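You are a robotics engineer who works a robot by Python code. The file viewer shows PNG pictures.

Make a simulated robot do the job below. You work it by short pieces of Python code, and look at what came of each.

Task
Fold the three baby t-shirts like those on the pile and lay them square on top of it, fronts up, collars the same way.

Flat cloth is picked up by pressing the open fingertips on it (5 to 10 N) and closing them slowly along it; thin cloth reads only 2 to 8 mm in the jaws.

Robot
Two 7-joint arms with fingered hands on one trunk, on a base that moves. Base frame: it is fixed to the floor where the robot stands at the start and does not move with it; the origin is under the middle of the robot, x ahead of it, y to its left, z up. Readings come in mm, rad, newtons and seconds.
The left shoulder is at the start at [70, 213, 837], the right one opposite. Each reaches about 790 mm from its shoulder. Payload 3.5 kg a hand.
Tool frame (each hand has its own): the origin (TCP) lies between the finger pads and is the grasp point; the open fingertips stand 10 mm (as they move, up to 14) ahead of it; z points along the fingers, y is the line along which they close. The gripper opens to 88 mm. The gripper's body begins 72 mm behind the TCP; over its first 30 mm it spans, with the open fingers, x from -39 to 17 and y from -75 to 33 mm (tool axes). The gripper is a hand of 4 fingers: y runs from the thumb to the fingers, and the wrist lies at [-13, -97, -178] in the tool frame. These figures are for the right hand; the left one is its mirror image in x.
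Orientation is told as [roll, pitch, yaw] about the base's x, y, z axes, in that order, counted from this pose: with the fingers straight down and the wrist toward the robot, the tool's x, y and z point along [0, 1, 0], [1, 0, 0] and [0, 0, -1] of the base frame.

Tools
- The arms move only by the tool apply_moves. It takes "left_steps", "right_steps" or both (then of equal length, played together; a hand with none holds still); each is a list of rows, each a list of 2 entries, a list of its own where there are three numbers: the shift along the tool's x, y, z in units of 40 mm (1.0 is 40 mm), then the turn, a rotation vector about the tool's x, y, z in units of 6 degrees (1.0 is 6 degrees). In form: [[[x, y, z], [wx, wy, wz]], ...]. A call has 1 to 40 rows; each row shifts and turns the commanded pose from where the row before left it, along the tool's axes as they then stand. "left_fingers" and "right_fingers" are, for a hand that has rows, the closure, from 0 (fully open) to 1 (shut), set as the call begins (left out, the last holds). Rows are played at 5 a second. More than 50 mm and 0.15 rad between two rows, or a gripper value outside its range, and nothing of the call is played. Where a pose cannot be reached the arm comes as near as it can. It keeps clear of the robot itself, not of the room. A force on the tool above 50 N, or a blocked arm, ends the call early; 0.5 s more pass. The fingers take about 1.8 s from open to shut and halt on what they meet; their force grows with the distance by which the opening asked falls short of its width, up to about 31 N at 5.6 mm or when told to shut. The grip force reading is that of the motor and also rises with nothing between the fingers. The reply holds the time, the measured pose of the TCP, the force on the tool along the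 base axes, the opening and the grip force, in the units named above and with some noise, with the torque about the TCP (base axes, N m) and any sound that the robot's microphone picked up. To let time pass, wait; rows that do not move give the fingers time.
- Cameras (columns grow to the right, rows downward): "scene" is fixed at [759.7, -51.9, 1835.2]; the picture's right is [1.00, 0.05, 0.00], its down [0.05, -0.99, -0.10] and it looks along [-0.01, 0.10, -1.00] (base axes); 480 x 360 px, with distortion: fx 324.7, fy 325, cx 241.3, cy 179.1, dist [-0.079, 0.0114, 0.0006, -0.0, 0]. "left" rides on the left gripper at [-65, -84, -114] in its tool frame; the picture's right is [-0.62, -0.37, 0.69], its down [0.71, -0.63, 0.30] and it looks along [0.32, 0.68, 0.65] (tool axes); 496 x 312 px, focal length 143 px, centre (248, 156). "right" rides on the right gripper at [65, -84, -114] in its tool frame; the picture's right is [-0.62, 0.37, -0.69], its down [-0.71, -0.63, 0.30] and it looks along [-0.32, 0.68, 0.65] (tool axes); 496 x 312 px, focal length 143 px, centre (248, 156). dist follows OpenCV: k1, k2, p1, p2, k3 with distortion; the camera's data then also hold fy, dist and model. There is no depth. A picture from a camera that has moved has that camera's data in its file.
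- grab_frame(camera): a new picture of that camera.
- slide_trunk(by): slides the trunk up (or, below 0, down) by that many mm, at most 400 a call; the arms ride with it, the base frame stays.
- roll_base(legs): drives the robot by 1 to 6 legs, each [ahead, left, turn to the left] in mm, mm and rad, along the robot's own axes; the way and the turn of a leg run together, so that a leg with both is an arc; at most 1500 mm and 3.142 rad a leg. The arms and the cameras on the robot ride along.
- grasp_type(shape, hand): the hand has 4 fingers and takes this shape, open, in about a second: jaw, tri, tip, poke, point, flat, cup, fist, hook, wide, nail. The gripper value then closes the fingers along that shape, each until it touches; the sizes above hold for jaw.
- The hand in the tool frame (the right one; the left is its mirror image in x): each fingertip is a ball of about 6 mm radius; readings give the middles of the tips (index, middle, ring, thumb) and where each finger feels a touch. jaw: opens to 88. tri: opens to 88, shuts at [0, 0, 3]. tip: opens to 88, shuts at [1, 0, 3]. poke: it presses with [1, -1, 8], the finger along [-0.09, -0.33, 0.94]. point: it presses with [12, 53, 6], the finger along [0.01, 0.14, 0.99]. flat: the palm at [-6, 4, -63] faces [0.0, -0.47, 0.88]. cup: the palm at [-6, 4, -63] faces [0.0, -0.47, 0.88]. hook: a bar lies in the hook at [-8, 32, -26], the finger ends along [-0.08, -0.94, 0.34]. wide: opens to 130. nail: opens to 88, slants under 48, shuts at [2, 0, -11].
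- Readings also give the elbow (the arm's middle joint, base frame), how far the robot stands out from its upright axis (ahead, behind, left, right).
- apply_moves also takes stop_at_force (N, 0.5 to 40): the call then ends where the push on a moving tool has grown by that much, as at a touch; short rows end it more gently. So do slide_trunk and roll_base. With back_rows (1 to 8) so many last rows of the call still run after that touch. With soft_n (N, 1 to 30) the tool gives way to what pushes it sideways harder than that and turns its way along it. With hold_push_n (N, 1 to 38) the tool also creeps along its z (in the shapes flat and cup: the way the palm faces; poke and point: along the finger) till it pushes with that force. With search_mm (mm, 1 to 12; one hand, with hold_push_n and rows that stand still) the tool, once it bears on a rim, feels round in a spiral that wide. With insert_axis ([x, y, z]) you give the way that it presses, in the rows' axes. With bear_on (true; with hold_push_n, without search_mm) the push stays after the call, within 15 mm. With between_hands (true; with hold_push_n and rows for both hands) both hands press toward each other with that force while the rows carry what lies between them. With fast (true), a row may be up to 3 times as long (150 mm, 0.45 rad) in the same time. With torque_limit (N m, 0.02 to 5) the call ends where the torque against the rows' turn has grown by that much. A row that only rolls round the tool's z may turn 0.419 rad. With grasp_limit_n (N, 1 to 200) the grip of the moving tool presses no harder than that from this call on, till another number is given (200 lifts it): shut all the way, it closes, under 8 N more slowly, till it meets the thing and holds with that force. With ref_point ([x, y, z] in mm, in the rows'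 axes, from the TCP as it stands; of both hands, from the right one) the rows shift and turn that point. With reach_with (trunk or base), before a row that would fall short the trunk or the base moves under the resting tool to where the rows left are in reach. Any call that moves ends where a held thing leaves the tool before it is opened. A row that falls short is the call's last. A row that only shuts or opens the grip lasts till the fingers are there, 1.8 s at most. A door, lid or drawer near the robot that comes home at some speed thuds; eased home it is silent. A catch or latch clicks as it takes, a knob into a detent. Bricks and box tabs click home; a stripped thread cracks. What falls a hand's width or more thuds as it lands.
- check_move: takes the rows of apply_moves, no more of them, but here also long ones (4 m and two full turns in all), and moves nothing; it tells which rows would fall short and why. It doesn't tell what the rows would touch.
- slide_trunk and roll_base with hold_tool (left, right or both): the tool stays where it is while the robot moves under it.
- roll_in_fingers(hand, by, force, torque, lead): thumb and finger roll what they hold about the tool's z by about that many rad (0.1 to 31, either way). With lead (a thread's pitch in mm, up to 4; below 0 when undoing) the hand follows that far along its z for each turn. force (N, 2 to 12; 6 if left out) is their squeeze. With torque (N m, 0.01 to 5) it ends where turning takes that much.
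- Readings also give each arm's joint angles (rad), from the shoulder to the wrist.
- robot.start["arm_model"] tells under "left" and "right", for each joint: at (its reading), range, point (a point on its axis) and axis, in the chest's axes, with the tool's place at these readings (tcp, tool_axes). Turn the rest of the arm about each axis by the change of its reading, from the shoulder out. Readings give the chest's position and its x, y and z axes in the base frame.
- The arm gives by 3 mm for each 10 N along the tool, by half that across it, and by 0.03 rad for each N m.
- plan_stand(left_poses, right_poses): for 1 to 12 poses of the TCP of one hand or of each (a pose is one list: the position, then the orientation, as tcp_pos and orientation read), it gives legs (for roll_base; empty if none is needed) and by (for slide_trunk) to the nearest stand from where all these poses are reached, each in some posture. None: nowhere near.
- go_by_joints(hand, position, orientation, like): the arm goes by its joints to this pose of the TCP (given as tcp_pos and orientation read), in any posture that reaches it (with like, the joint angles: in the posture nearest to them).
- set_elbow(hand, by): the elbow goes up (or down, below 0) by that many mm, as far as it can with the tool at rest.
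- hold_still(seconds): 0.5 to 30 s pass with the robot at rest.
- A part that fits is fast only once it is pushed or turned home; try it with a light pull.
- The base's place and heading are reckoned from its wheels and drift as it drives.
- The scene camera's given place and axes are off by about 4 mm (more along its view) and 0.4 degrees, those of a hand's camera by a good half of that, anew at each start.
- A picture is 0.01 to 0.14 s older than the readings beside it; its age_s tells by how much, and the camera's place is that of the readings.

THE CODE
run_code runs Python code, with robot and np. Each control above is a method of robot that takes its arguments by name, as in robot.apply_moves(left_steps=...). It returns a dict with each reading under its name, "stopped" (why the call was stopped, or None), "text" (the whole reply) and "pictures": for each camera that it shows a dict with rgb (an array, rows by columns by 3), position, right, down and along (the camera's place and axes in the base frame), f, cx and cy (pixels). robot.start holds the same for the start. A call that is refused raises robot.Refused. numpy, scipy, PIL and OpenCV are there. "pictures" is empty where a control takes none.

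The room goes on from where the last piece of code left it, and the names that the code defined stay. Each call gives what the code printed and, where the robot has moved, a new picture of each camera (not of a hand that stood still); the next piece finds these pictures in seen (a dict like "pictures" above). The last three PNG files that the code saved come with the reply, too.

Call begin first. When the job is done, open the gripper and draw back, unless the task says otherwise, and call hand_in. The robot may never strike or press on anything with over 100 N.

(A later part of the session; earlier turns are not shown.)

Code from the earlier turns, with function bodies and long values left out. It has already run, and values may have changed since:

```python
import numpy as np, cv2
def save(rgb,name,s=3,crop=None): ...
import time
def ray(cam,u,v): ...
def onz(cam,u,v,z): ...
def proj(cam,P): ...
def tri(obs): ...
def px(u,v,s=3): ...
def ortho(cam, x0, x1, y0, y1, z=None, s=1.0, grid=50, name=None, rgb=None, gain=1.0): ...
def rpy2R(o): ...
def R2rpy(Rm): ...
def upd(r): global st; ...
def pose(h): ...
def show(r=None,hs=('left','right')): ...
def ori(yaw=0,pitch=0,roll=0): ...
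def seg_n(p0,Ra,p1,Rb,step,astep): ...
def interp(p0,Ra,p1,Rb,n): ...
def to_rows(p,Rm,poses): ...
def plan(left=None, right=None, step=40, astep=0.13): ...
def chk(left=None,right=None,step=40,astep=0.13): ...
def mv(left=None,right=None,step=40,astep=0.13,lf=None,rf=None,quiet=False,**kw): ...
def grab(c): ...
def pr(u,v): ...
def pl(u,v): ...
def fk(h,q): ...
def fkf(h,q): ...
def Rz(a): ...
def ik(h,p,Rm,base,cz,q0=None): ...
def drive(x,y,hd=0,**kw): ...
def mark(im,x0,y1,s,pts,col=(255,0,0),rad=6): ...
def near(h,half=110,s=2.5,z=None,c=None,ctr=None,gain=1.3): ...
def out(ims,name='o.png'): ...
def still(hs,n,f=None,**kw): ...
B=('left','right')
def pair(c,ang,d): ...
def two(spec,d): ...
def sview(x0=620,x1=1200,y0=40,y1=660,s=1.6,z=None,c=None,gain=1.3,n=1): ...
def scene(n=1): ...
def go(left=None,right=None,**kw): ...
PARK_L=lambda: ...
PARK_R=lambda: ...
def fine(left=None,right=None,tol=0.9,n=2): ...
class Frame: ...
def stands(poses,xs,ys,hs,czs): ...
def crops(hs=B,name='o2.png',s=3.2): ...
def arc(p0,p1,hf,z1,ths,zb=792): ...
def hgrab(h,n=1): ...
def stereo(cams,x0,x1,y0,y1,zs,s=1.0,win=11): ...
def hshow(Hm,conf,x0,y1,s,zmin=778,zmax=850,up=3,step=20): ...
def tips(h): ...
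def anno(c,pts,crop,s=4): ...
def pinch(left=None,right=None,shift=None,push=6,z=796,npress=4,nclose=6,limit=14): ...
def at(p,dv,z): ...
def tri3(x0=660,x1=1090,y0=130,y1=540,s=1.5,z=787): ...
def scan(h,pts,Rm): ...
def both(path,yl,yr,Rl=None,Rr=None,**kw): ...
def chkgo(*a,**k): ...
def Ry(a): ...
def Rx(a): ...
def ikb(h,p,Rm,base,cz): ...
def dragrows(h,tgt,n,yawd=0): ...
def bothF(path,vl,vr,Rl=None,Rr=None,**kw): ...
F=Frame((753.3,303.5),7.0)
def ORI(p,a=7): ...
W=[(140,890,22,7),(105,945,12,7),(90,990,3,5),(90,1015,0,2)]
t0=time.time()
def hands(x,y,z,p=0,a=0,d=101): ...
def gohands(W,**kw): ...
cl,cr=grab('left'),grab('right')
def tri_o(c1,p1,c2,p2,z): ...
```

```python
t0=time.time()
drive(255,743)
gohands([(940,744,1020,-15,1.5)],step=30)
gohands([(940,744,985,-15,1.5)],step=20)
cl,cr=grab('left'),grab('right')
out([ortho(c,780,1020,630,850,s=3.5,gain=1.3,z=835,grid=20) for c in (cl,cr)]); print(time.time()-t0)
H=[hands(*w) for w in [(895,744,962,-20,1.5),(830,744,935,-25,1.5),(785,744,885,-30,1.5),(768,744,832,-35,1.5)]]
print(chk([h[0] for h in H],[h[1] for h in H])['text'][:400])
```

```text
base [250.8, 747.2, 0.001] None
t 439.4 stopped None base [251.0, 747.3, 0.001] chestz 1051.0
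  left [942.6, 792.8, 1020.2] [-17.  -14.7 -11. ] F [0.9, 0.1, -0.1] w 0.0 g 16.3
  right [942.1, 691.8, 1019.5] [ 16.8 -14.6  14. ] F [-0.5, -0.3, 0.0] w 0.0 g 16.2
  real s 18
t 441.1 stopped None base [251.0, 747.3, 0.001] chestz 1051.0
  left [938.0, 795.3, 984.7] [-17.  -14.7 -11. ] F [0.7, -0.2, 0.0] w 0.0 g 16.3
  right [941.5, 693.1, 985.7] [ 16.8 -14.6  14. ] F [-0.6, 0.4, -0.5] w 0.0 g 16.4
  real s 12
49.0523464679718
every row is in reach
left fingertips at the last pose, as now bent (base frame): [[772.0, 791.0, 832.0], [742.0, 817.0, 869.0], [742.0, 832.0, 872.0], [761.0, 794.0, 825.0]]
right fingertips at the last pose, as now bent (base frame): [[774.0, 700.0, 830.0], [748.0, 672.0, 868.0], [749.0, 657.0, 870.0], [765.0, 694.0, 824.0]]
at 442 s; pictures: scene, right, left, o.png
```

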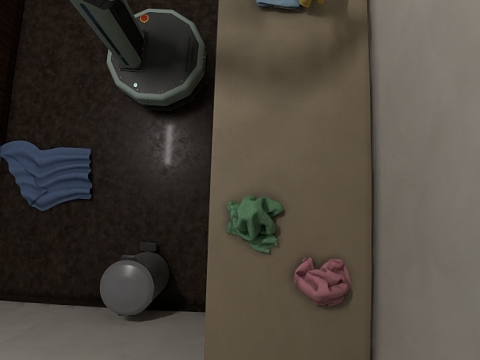

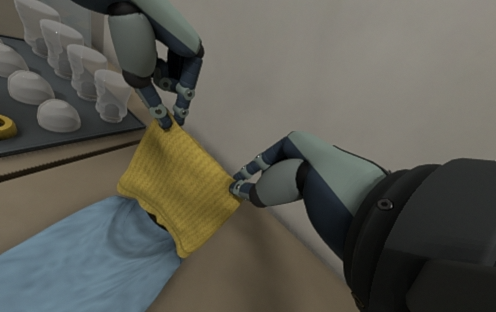

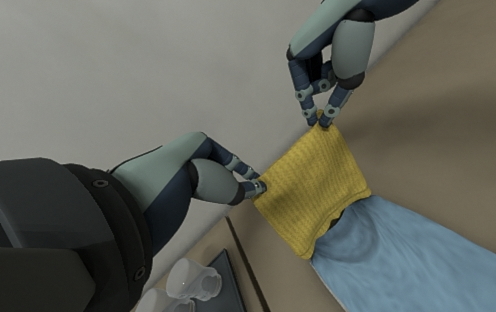

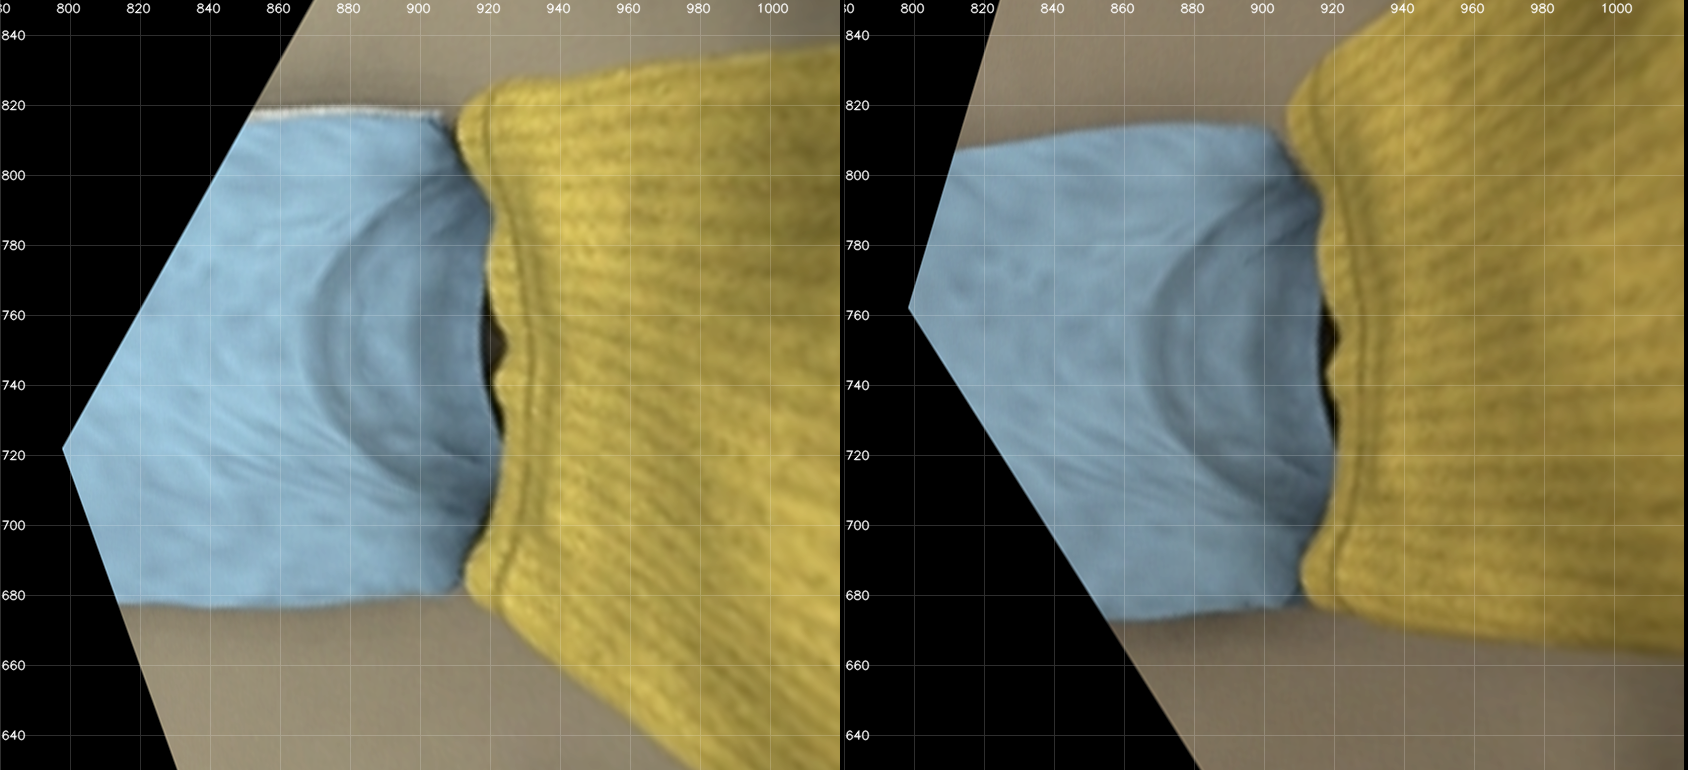

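```python
t0=time.time()
gohands([(947,743,980,-15,1.5),(945,743,956,-15,1.5),(892,743,953,-20,1.5),(845,743,938,-25,1.5)],step=15)
save(np.hstack([grab('left')['rgb'][80:,200:496],grab('right')['rgb'][80:,0:296]]),'o2.png',3)
out([sview(x0=700,x1=1050,y0=600,y1=720,s=4,z=820)]); print(time.time()-t0)
```

```text
t 445.7 stopped None base [251.0, 747.3, 0.001] chestz 1051.0
  left [842.0, 794.3, 939.9] [-14.  -24.2 -11.5] F [0.0, -0.5, 0.2] w 0.0 g 16.2
  right [846.4, 694.0, 937.9] [ 14.4 -24.8  14.7] F [0.1, -0.3, 0.0] w 0.0 g 16.0
  real s 26
37.34521985054016
at 446 s; pictures: scene, right, left, o2.png, o.png
```

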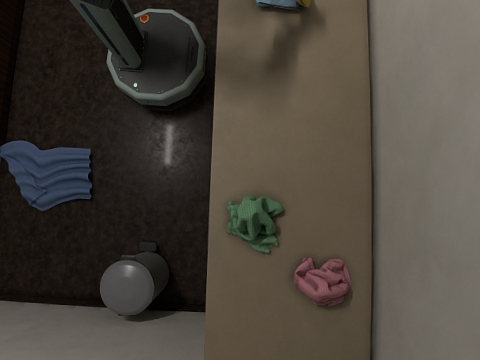

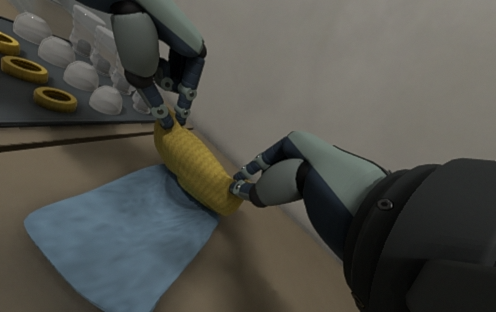

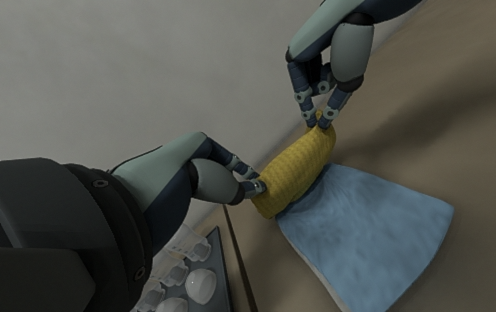

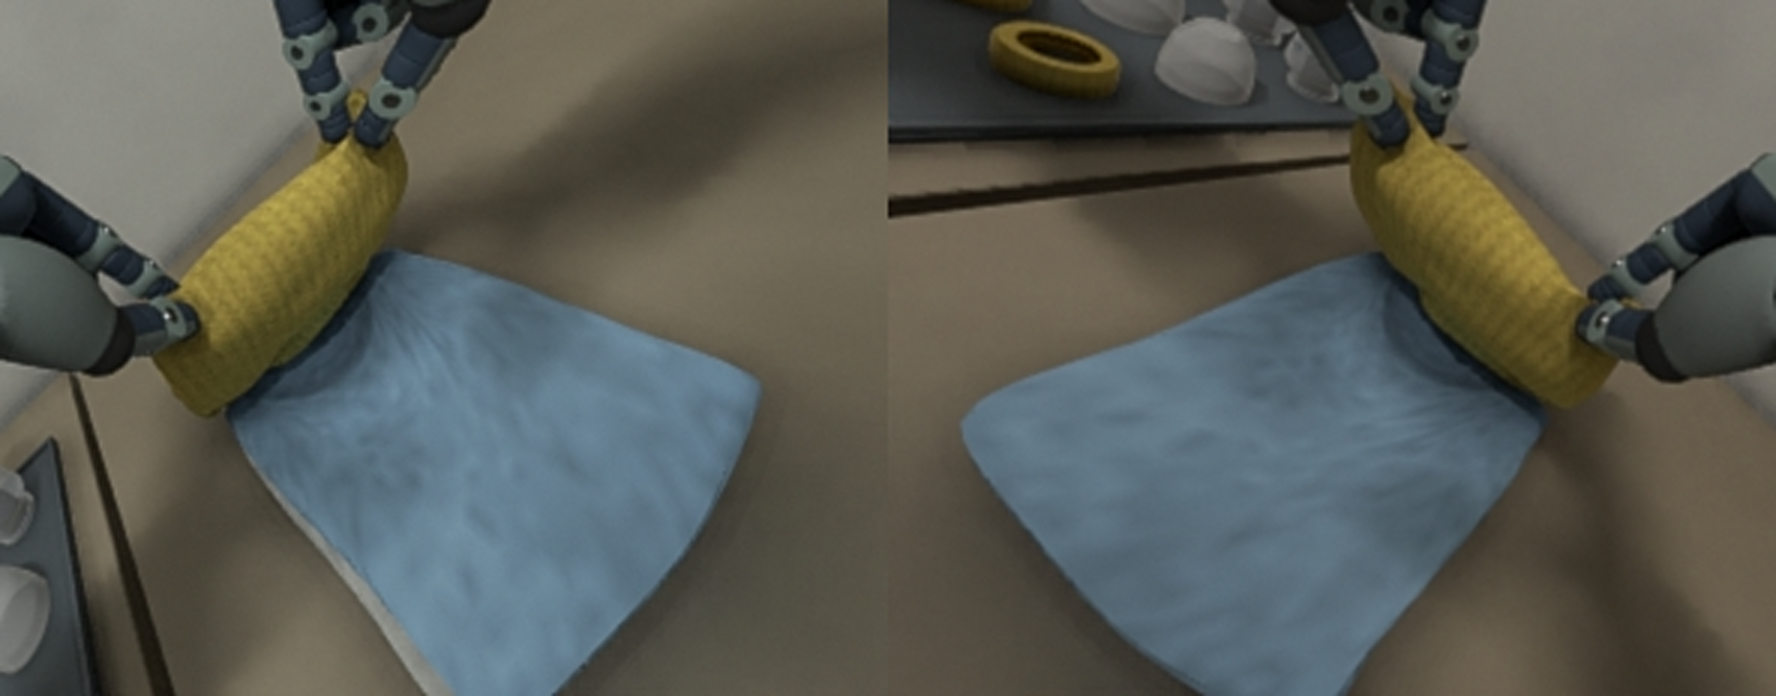

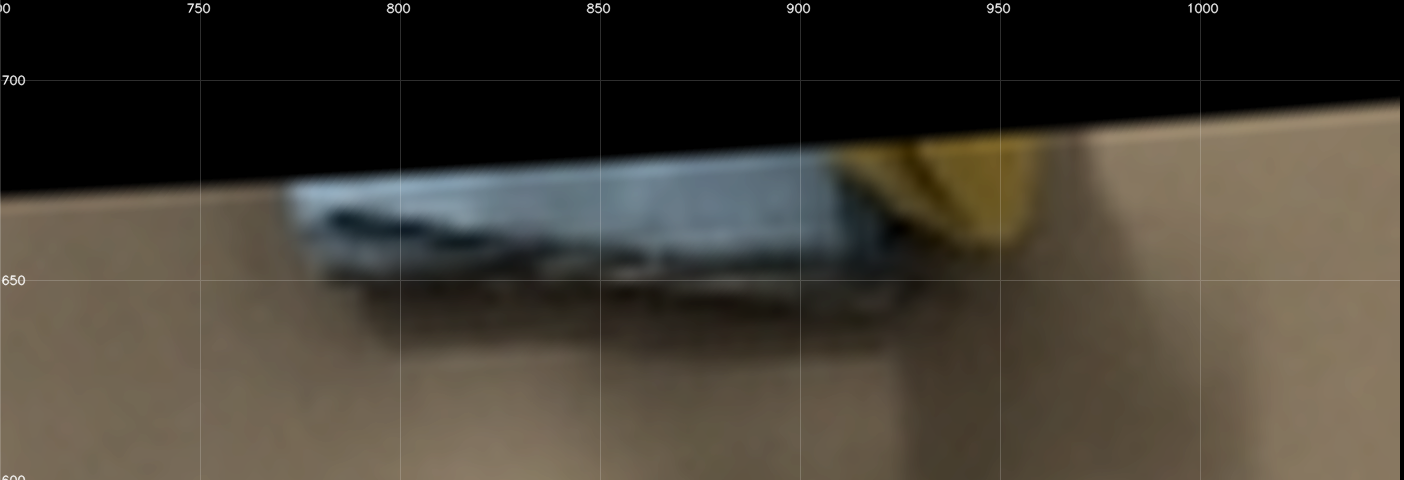

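```python
t0=time.time()
gohands([(805,743,908,-30,1.5),(780,742,868,-33,1.5),(770,742,838,-35,1.5)],step=15)
cl,cr=grab('left'),grab('right')
out([ortho(c,720,980,630,850,s=3.4,gain=1.3,z=840,grid=20) for c in (cl,cr)]); print(time.time()-t0)
```

```text
t 448.6 stopped None base [251.0, 747.3, 0.001] chestz 1049.8
  left [769.0, 792.5, 838.1] [-12.  -34.3 -13. ] F [0.9, -0.5, 3.0] w 0.0 g 16.3
  right [772.7, 691.6, 836.4] [ 11.4 -34.   16.3] F [-0.7, -0.1, 0.7] w 0.0 g 16.4
  real s 36
38.55966258049011
at 449 s; pictures: scene, right, left, o.png
```

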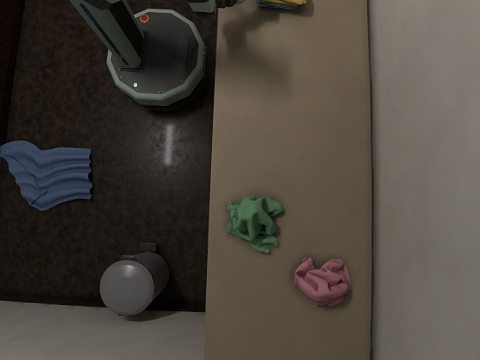

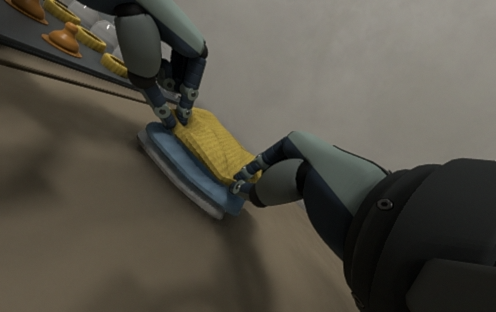

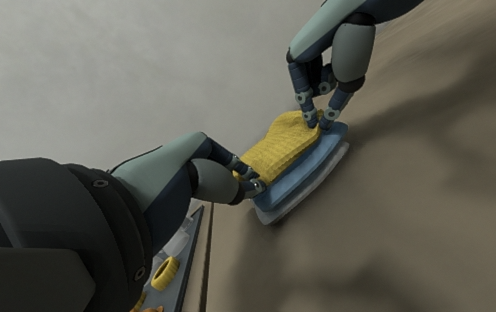

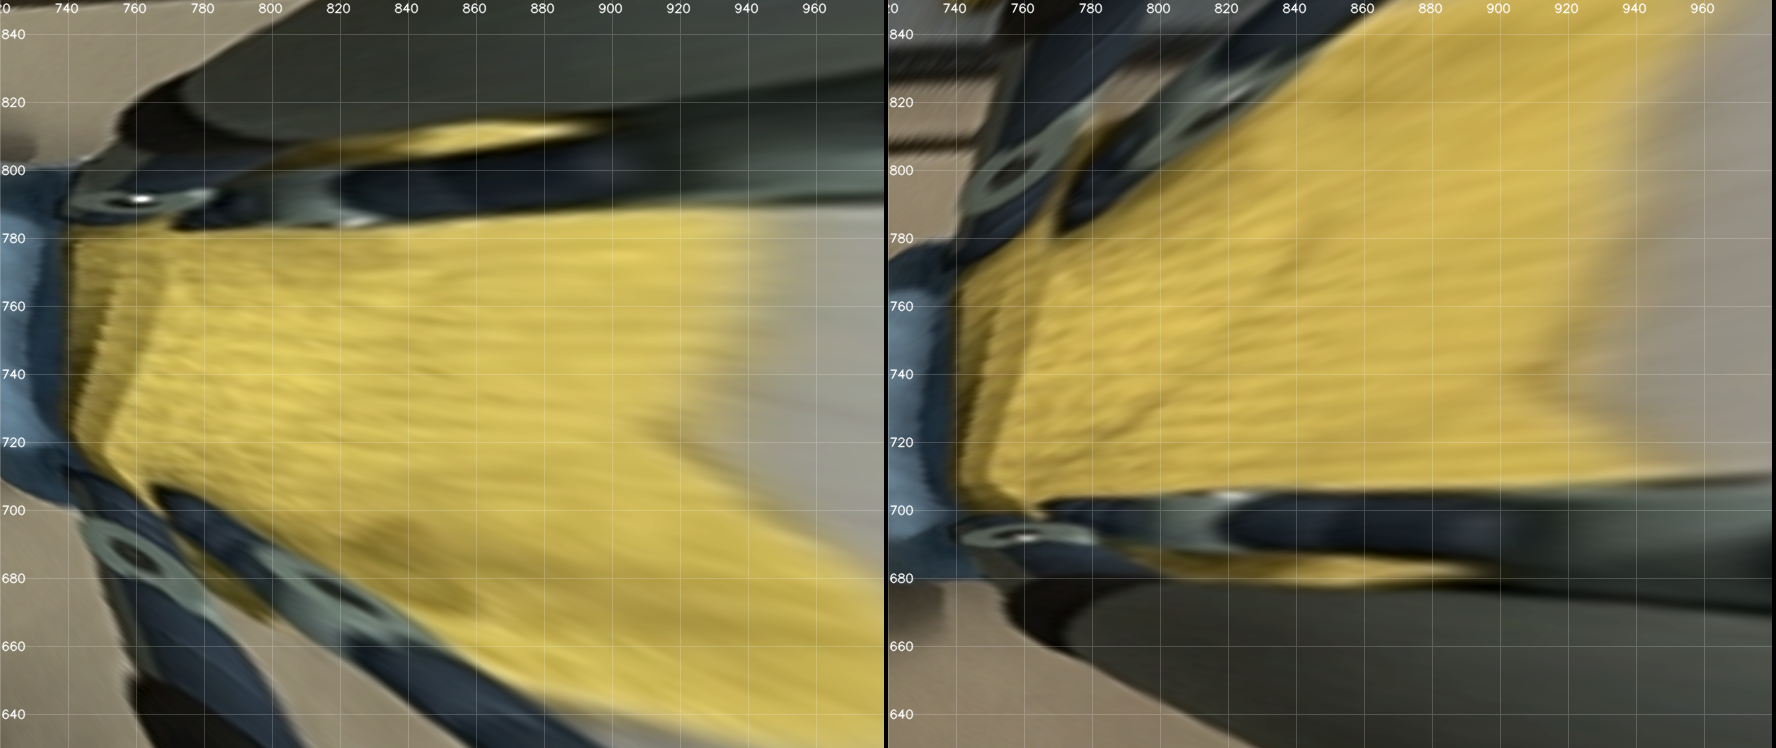

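```python
t0=time.time()
gohands([(769,742,844,-35,1.5)],step=1.6,lf=0.72,rf=0.72)
still(B,2); show()
gohands([(745,742,870,-33,1.5)],step=12)
a=np.hstack([grab(h)['rgb'][80:280,120:380] for h in B])
gohands([(760,742,920,-15,1.5),(880,742,930,10,1.5,240)],step=35)
cl,cr=grab('left'),grab('right')
save(a,'o2.png',2.5)
out([ortho(c,720,980,630,850,s=3.4,gain=1.3,z=842,grid=20) for c in (cl,cr)]); print(time.time()-t0)
```

```text
t 450.0 stopped None base [251.0, 747.3, 0.001] chestz 1049.7
  left [769.2, 791.6, 841.5] [-11.4 -33.9 -13.5] F [0.7, 0.4, -0.7] w 26.0 g 0.1
  right [768.8, 691.8, 845.3] [ 12.  -34.   15.5] F [-0.1, -0.2, 0.0] w 25.1 g 0.1
  real s 16
t 450.5 stopped None base [251.0, 747.3, 0.001] chestz 1049.7
  left [769.3, 791.5, 841.6] [-11.4 -33.9 -13.3] F [-0.1, 0.2, 0.2] w 25.4 g 0.1
  right [768.9, 691.8, 845.3] [ 12.  -34.   15.5] F [0.5, 0.7, 0.3] w 25.1 g 0.1
t 451.8 stopped None base [251.0, 747.3, 0.001] chestz 1051.8
  left [743.9, 791.9, 870.9] [-12.5 -32.8 -12.8] F [0.1, 0.3, 0.3] w 25.5 g 0.0
  right [746.6, 691.0, 869.3] [ 12.3 -32.4  15.8] F [0.8, -0.6, -0.1] w 25.1 g 0.2
  real s 5
t 454.6 stopped None base [251.0, 747.3, 0.001] chestz 1051.8
  left [877.3, 860.6, 928.4] [-21.9  10.3 -10.4] F [-0.9, -0.1, 0.7] w 25.5 g 0.1
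  right [883.8, 622.6, 928.5] [22.3  9.7 13.8] F [0.5, 0.7, 0.2] w 25.1 g 0.0
  real s 3
30.066439390182495
at 455 s; pictures: scene, right, left, o2.png, o.png
```

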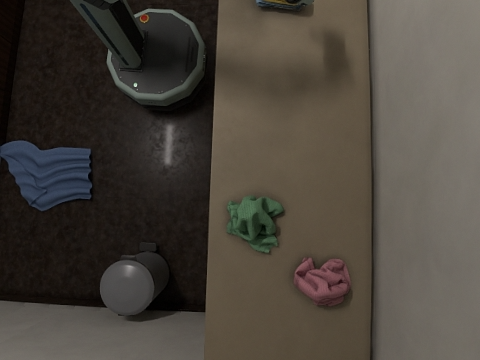

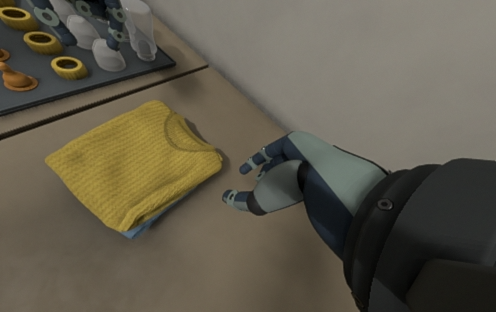

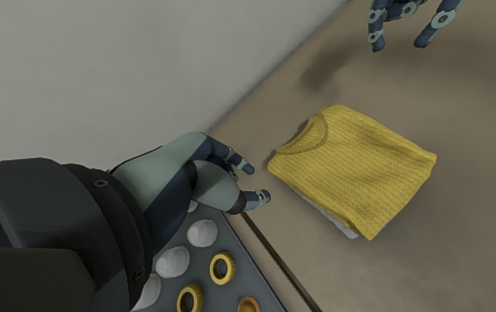

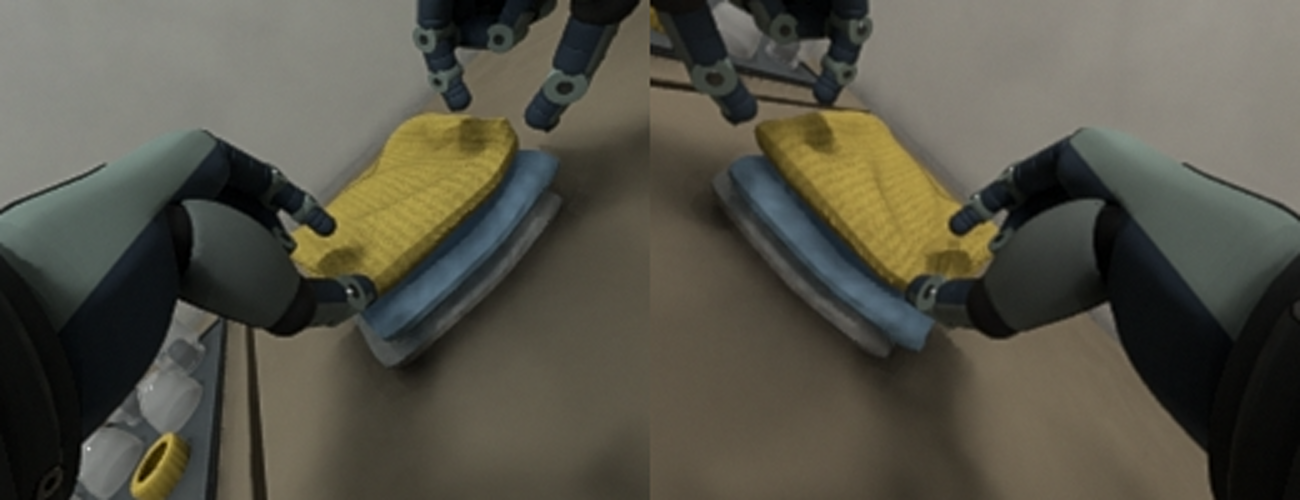

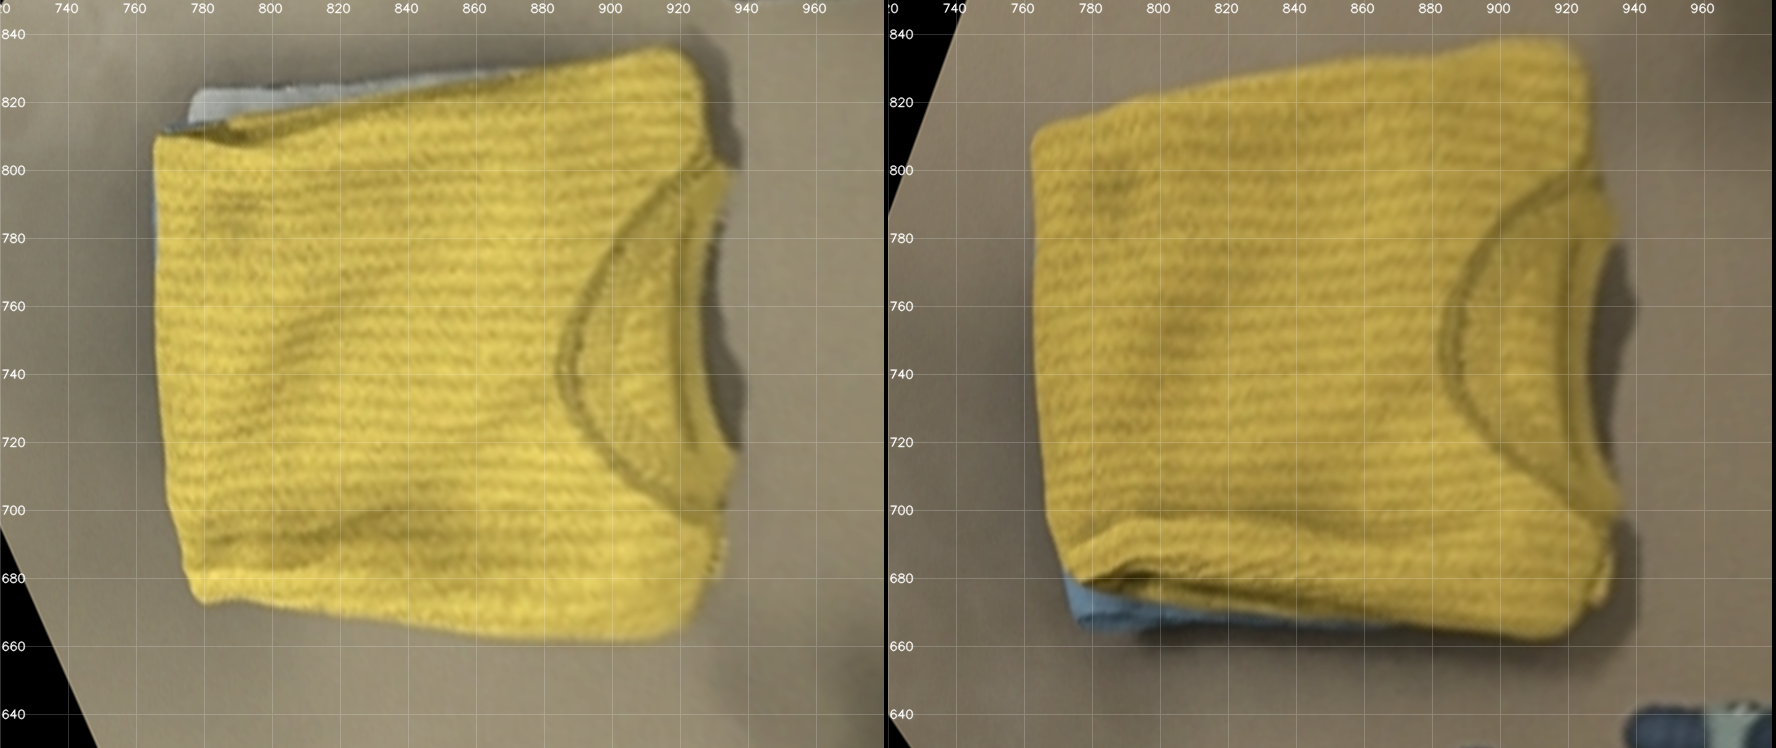

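```python
t0=time.time()
cams=[]
for (x,y,d) in ((880,742,240),(920,742,200),(880,742,150),(940,742,130)):
    gohands([(x,y,950,10,1.5,d)],step=40,quiet=True); cams+= [hgrab('left',2),hgrab('right',2)]
Hm,conf,(X,Y)=stereo(cams,740,960,640,860,np.arange(776,880,1.5),s=1.0,win=9)
def trueortho(c,Hm,X,Y,up=3):
    Hs=cv2.resize(cv2.medianBlur(Hm.astype(np.float32),5),None,fx=up,fy=up,interpolation=cv2.INTER_LINEAR)
    Xs=cv2.resize(X.astype(np.float32),None,fx=up,fy=up); Ys=cv2.resize(Y.astype(np.float32),None,fx=up,fy=up)
    uv=proj(c,np.stack([Xs.ravel(),Ys.ravel(),Hs.ravel()],-1)).astype(np.float32)
    return cv2.remap(c['rgb'],uv[:,0].reshape(Hs.shape),uv[:,1].reshape(Hs.shape),cv2.INTER_CUBIC)
out([ortho(cams[4],740,960,640,860,s=3,gain=1.3,z=835,grid=20),ortho(cams[5],740,960,640,860,s=3,gain=1.3,z=835,grid=20),hshow(Hm,conf,740,860,1.0,zmax=870,step=15)]); print(time.time()-t0)
print(cams[4]['position'],cams[5]['position'])
```

```text
22.534295082092285
[ 814.3  813.8 1091.2] [ 820.2  670.8 1093. ]
at 460 s; pictures: scene, right, left, o.png
```

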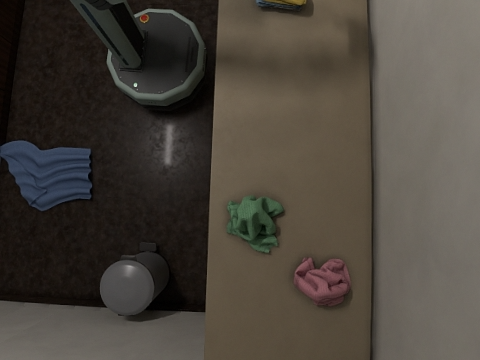

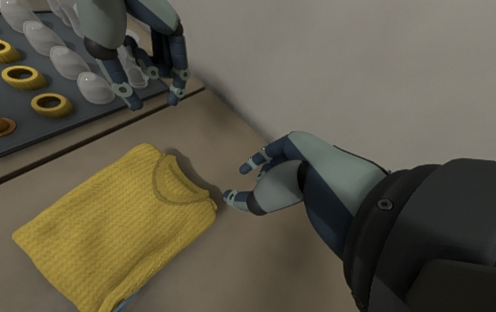

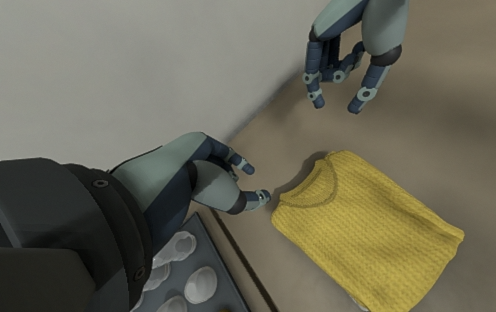

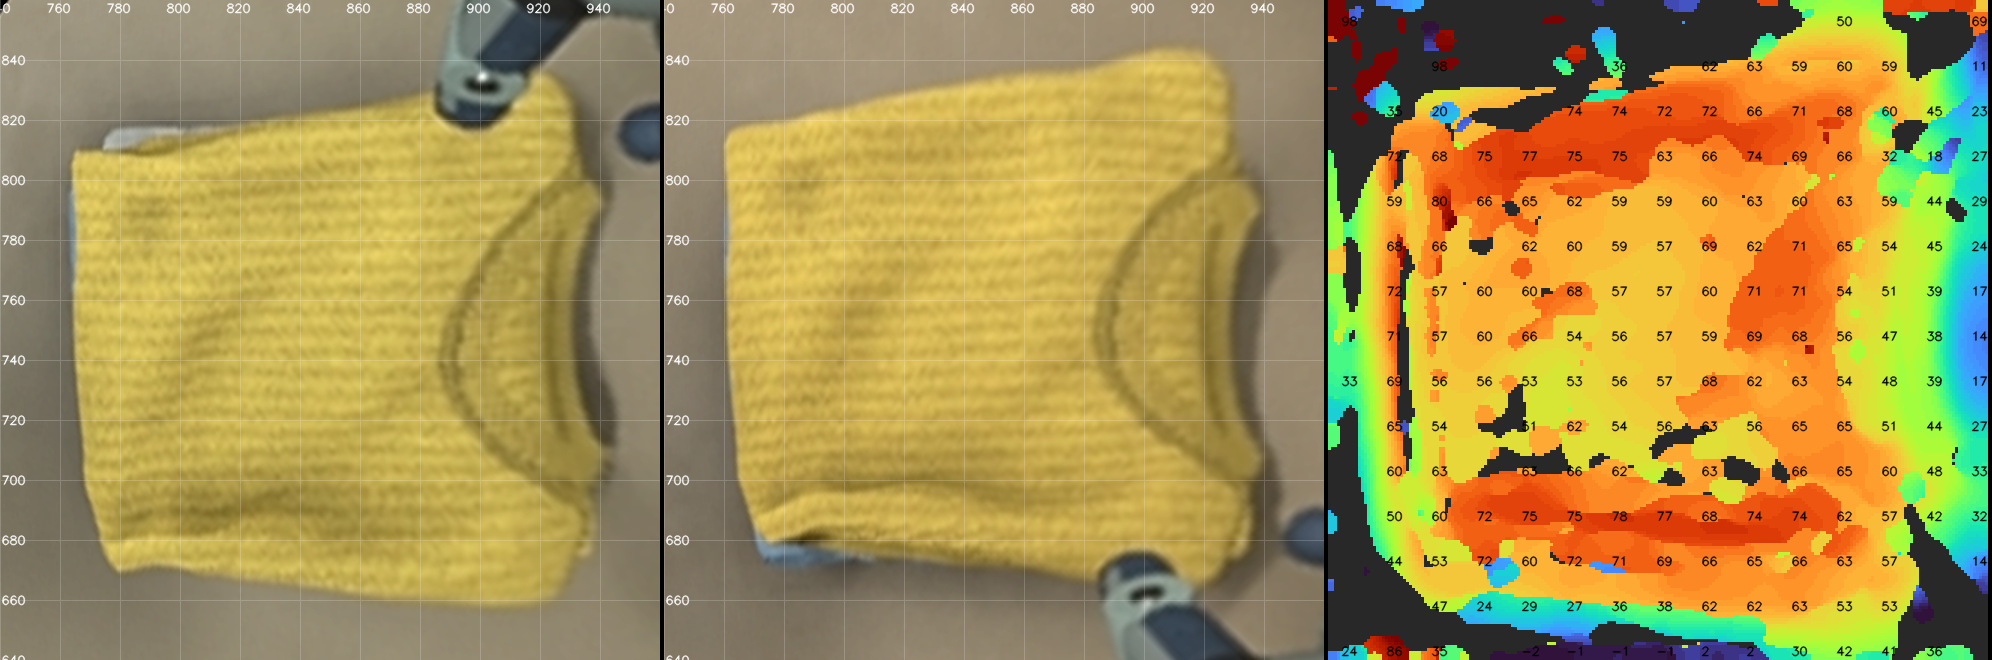

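```python
t0=time.time()
A,Bm=ori(-15,0,-25),ori(15,0,25)
go([([900,862,900],A),([900,860,838],A)],[([900,640,900],Bm),([900,642,838],Bm)],lf=0.75,rf=0.75,step=30,quiet=True)
go([([900,825,835],None),([900,812,830],None)],[([900,672,835],None),([900,680,830],None)],step=8)
a=np.hstack([grab(h)['rgb'][80:280,120:380] for h in B]); save(a,'o2.png',3)
go([([900,850,834],None),([900,860,900],None)],[([900,645,834],None),([900,635,900],None)],step=15,quiet=True)
gohands([(905,745,950,10,1.5,170)],step=40,quiet=True)
cl,cr=grab('left'),grab('right')
out([ortho(c,740,960,640,860,s=3,gain=1.3,z=838,grid=20) for c in (cl,cr)]); print(time.time()-t0,cl['position'],cr['position'])
```

```text
t 463.7 stopped None base [251.0, 747.3, 0.001] chestz 1049.9
  left [898.1, 812.1, 832.0] [-25.2  -0.2 -14.9] F [1.0, 1.4, 2.7] w 19.7 g 0.0
  right [898.8, 679.7, 831.5] [24.8 -0.1 14.8] F [0.2, -0.3, -0.2] w 12.7 g 2.4
  real s 19
48.4075984954834 [ 839.5  824.5 1091.8] [ 844.5  663.8 1093.2]
at 467 s; pictures: scene, right, left, o2.png, o.png
```

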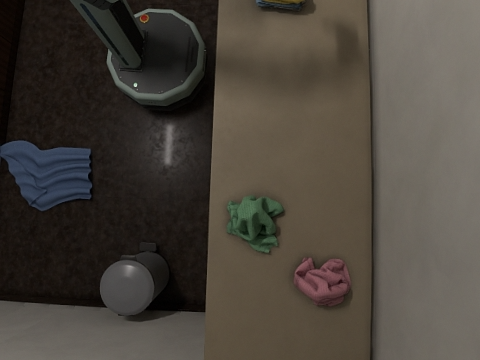

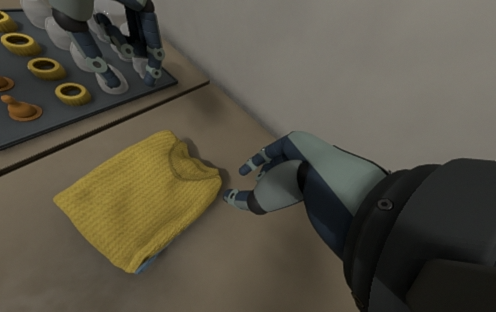

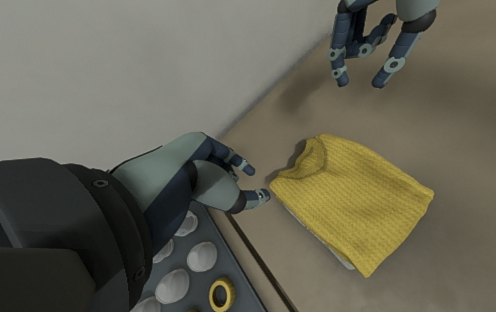

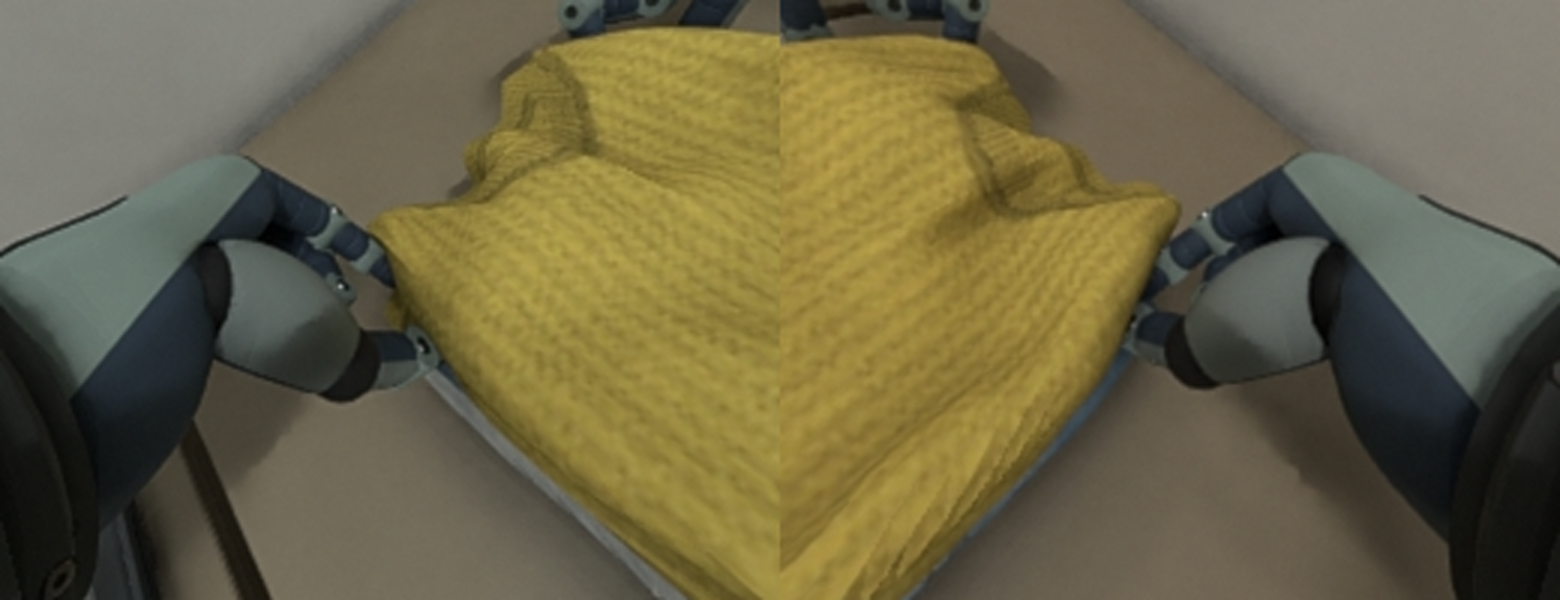

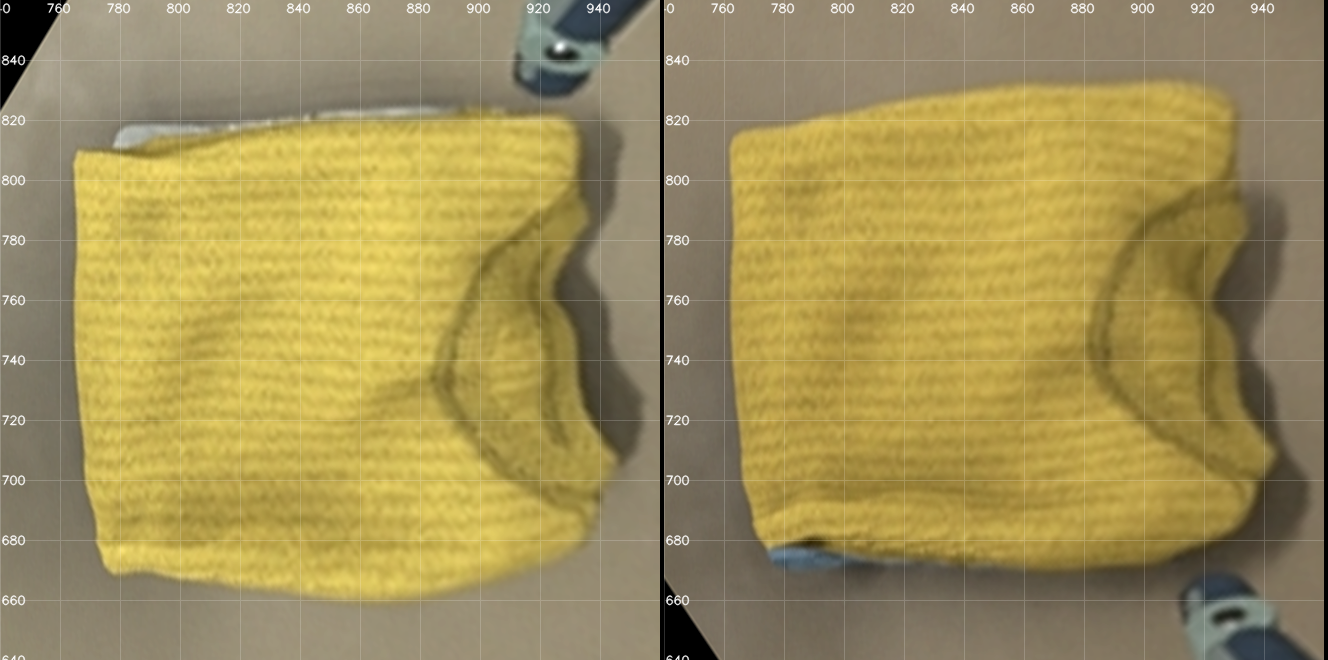

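```python
t0=time.time()
go(([760,960,1020],ori(-5)),([760,530,1020],ori(5)),step=48,quiet=True)
drive(320,90)
go(([860,300,1000],ori(-10)),([860,-130,960],ori(10)),step=48,quiet=True)
camsR=scan('right',[[870,-170,950],[900,-140,955],[850,-130,955]],ori(10,10,15))
go(right=([900,-260,1000],ori(10)),step=48,quiet=True)
camsL=scan('left',[[870,30,960],[900,0,955],[850,-10,955]],ori(-10,10,-15))
Hm,conf,(X,Y)=stereo(camsR+camsL,690,910,-190,30,np.arange(776,880,1.5),s=1.0,win=9)
out([ortho(camsR[0],690,910,-190,30,s=3,gain=1.6,z=805,grid=20),ortho(camsL[0],690,910,-190,30,s=3,gain=1.6,z=805,grid=20),hshow(Hm,conf,690,30,1.0,zmax=860,step=15)]); print(time.time()-t0)
```

```text
base [321.6, 79.4, 0.007] None
!! off target left 6.6 time_s: 474.8
left_tcp_pos: [866.0, 297.9, 998.4]
left_orientation: [-0.003, -0.003, -0.17]
left_contact_force: [1.0, -1.0, -0.9]
left_ft_torque: [0.02, 0.03, 0.01]
left_width: 21.4
left_grip_force: 0.0
left_shape: tip
left_fingertips: [[0.2, 17.0, 2.9], [6.0, -2.7, -38.8], [21.1, -5.8, -46.4], [0.1
33.292425870895386
at 483 s; pictures: scene, right, left, o.png
```

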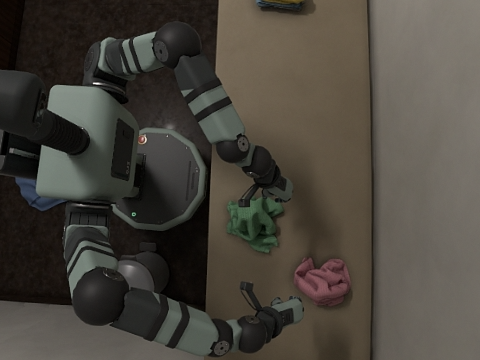

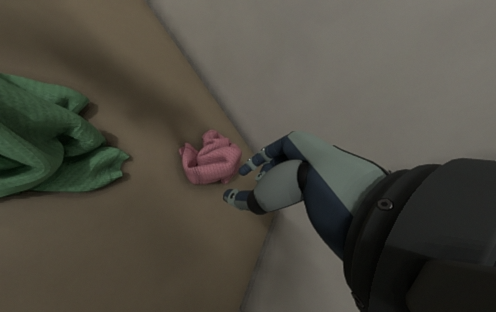

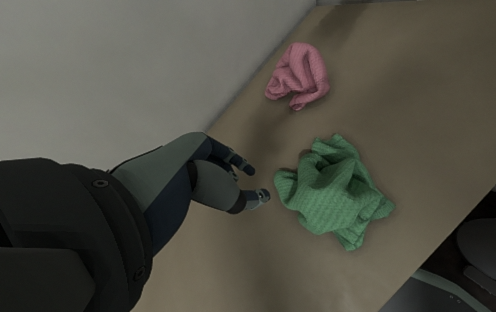

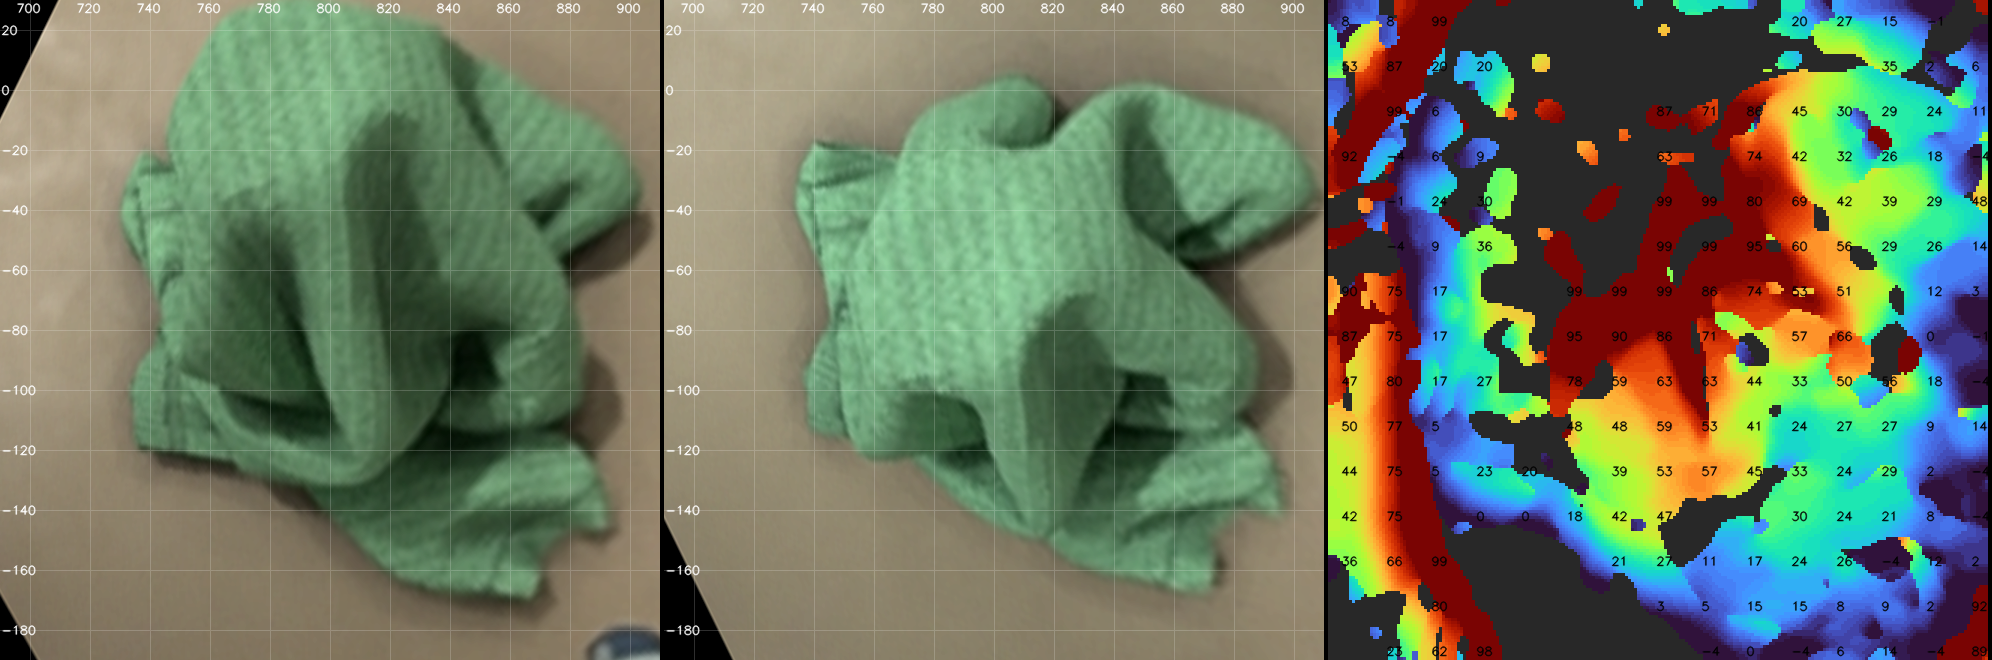

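```python
t0=time.time()
drive(255,60)
go(([790,200,960],ori(-10)),([760,-200,880],ori(25,-10,10)),step=48,quiet=True)
c1=hgrab('right',3)
go(right=([760,-260,960],ori(10)),step=48,quiet=True)
go(left=([770,70,880],ori(-35,-10,-10)),step=48,quiet=True)
c2=hgrab('left',3)
def zoom(c,P,half=70,s=6,gam=0.7):
    u,v=np.round(proj(c,P)[0]).astype(int)
    u0=int(np.clip(u-half,0,c['rgb'].shape[1]-2*half)); v0=int(np.clip(v-half,0,c['rgb'].shape[0]-2*half))
    im=cv2.resize(c['rgb'][v0:v0+2*half,u0:u0+2*half],None,fx=s,fy=s,interpolation=cv2.INTER_CUBIC)
    im=np.clip(270*(im/255.)**gam,0,255).astype(np.uint8)
    for k in range(int(np.ceil(u0/20)*20),u0+2*half,20):
        x=int((k-u0+.5)*s); cv2.line(im,(x,0),(x,8),(255,255,255),1); cv2.putText(im,str(k),(x-12,20),0,0.4,(255,255,255),1,cv2.LINE_AA)
    for k in range(int(np.ceil(v0/20)*20),v0+2*half,20):
        y=int((k-v0+.5)*s); cv2.line(im,(0,y),(8,y),(255,255,255),1); cv2.putText(im,str(k),(10,y+4),0,0.4,(255,255,255),1,cv2.LINE_AA)
    return im
out([zoom(c1,[765,-70,810],80,5.5),zoom(c2,[765,-70,810],80,5.5)]); print(time.time()-t0)
```

```text
base [258.6, 63.3, 0.005] None
10.452544212341309
at 489 s; pictures: scene, right, left, o.png
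```

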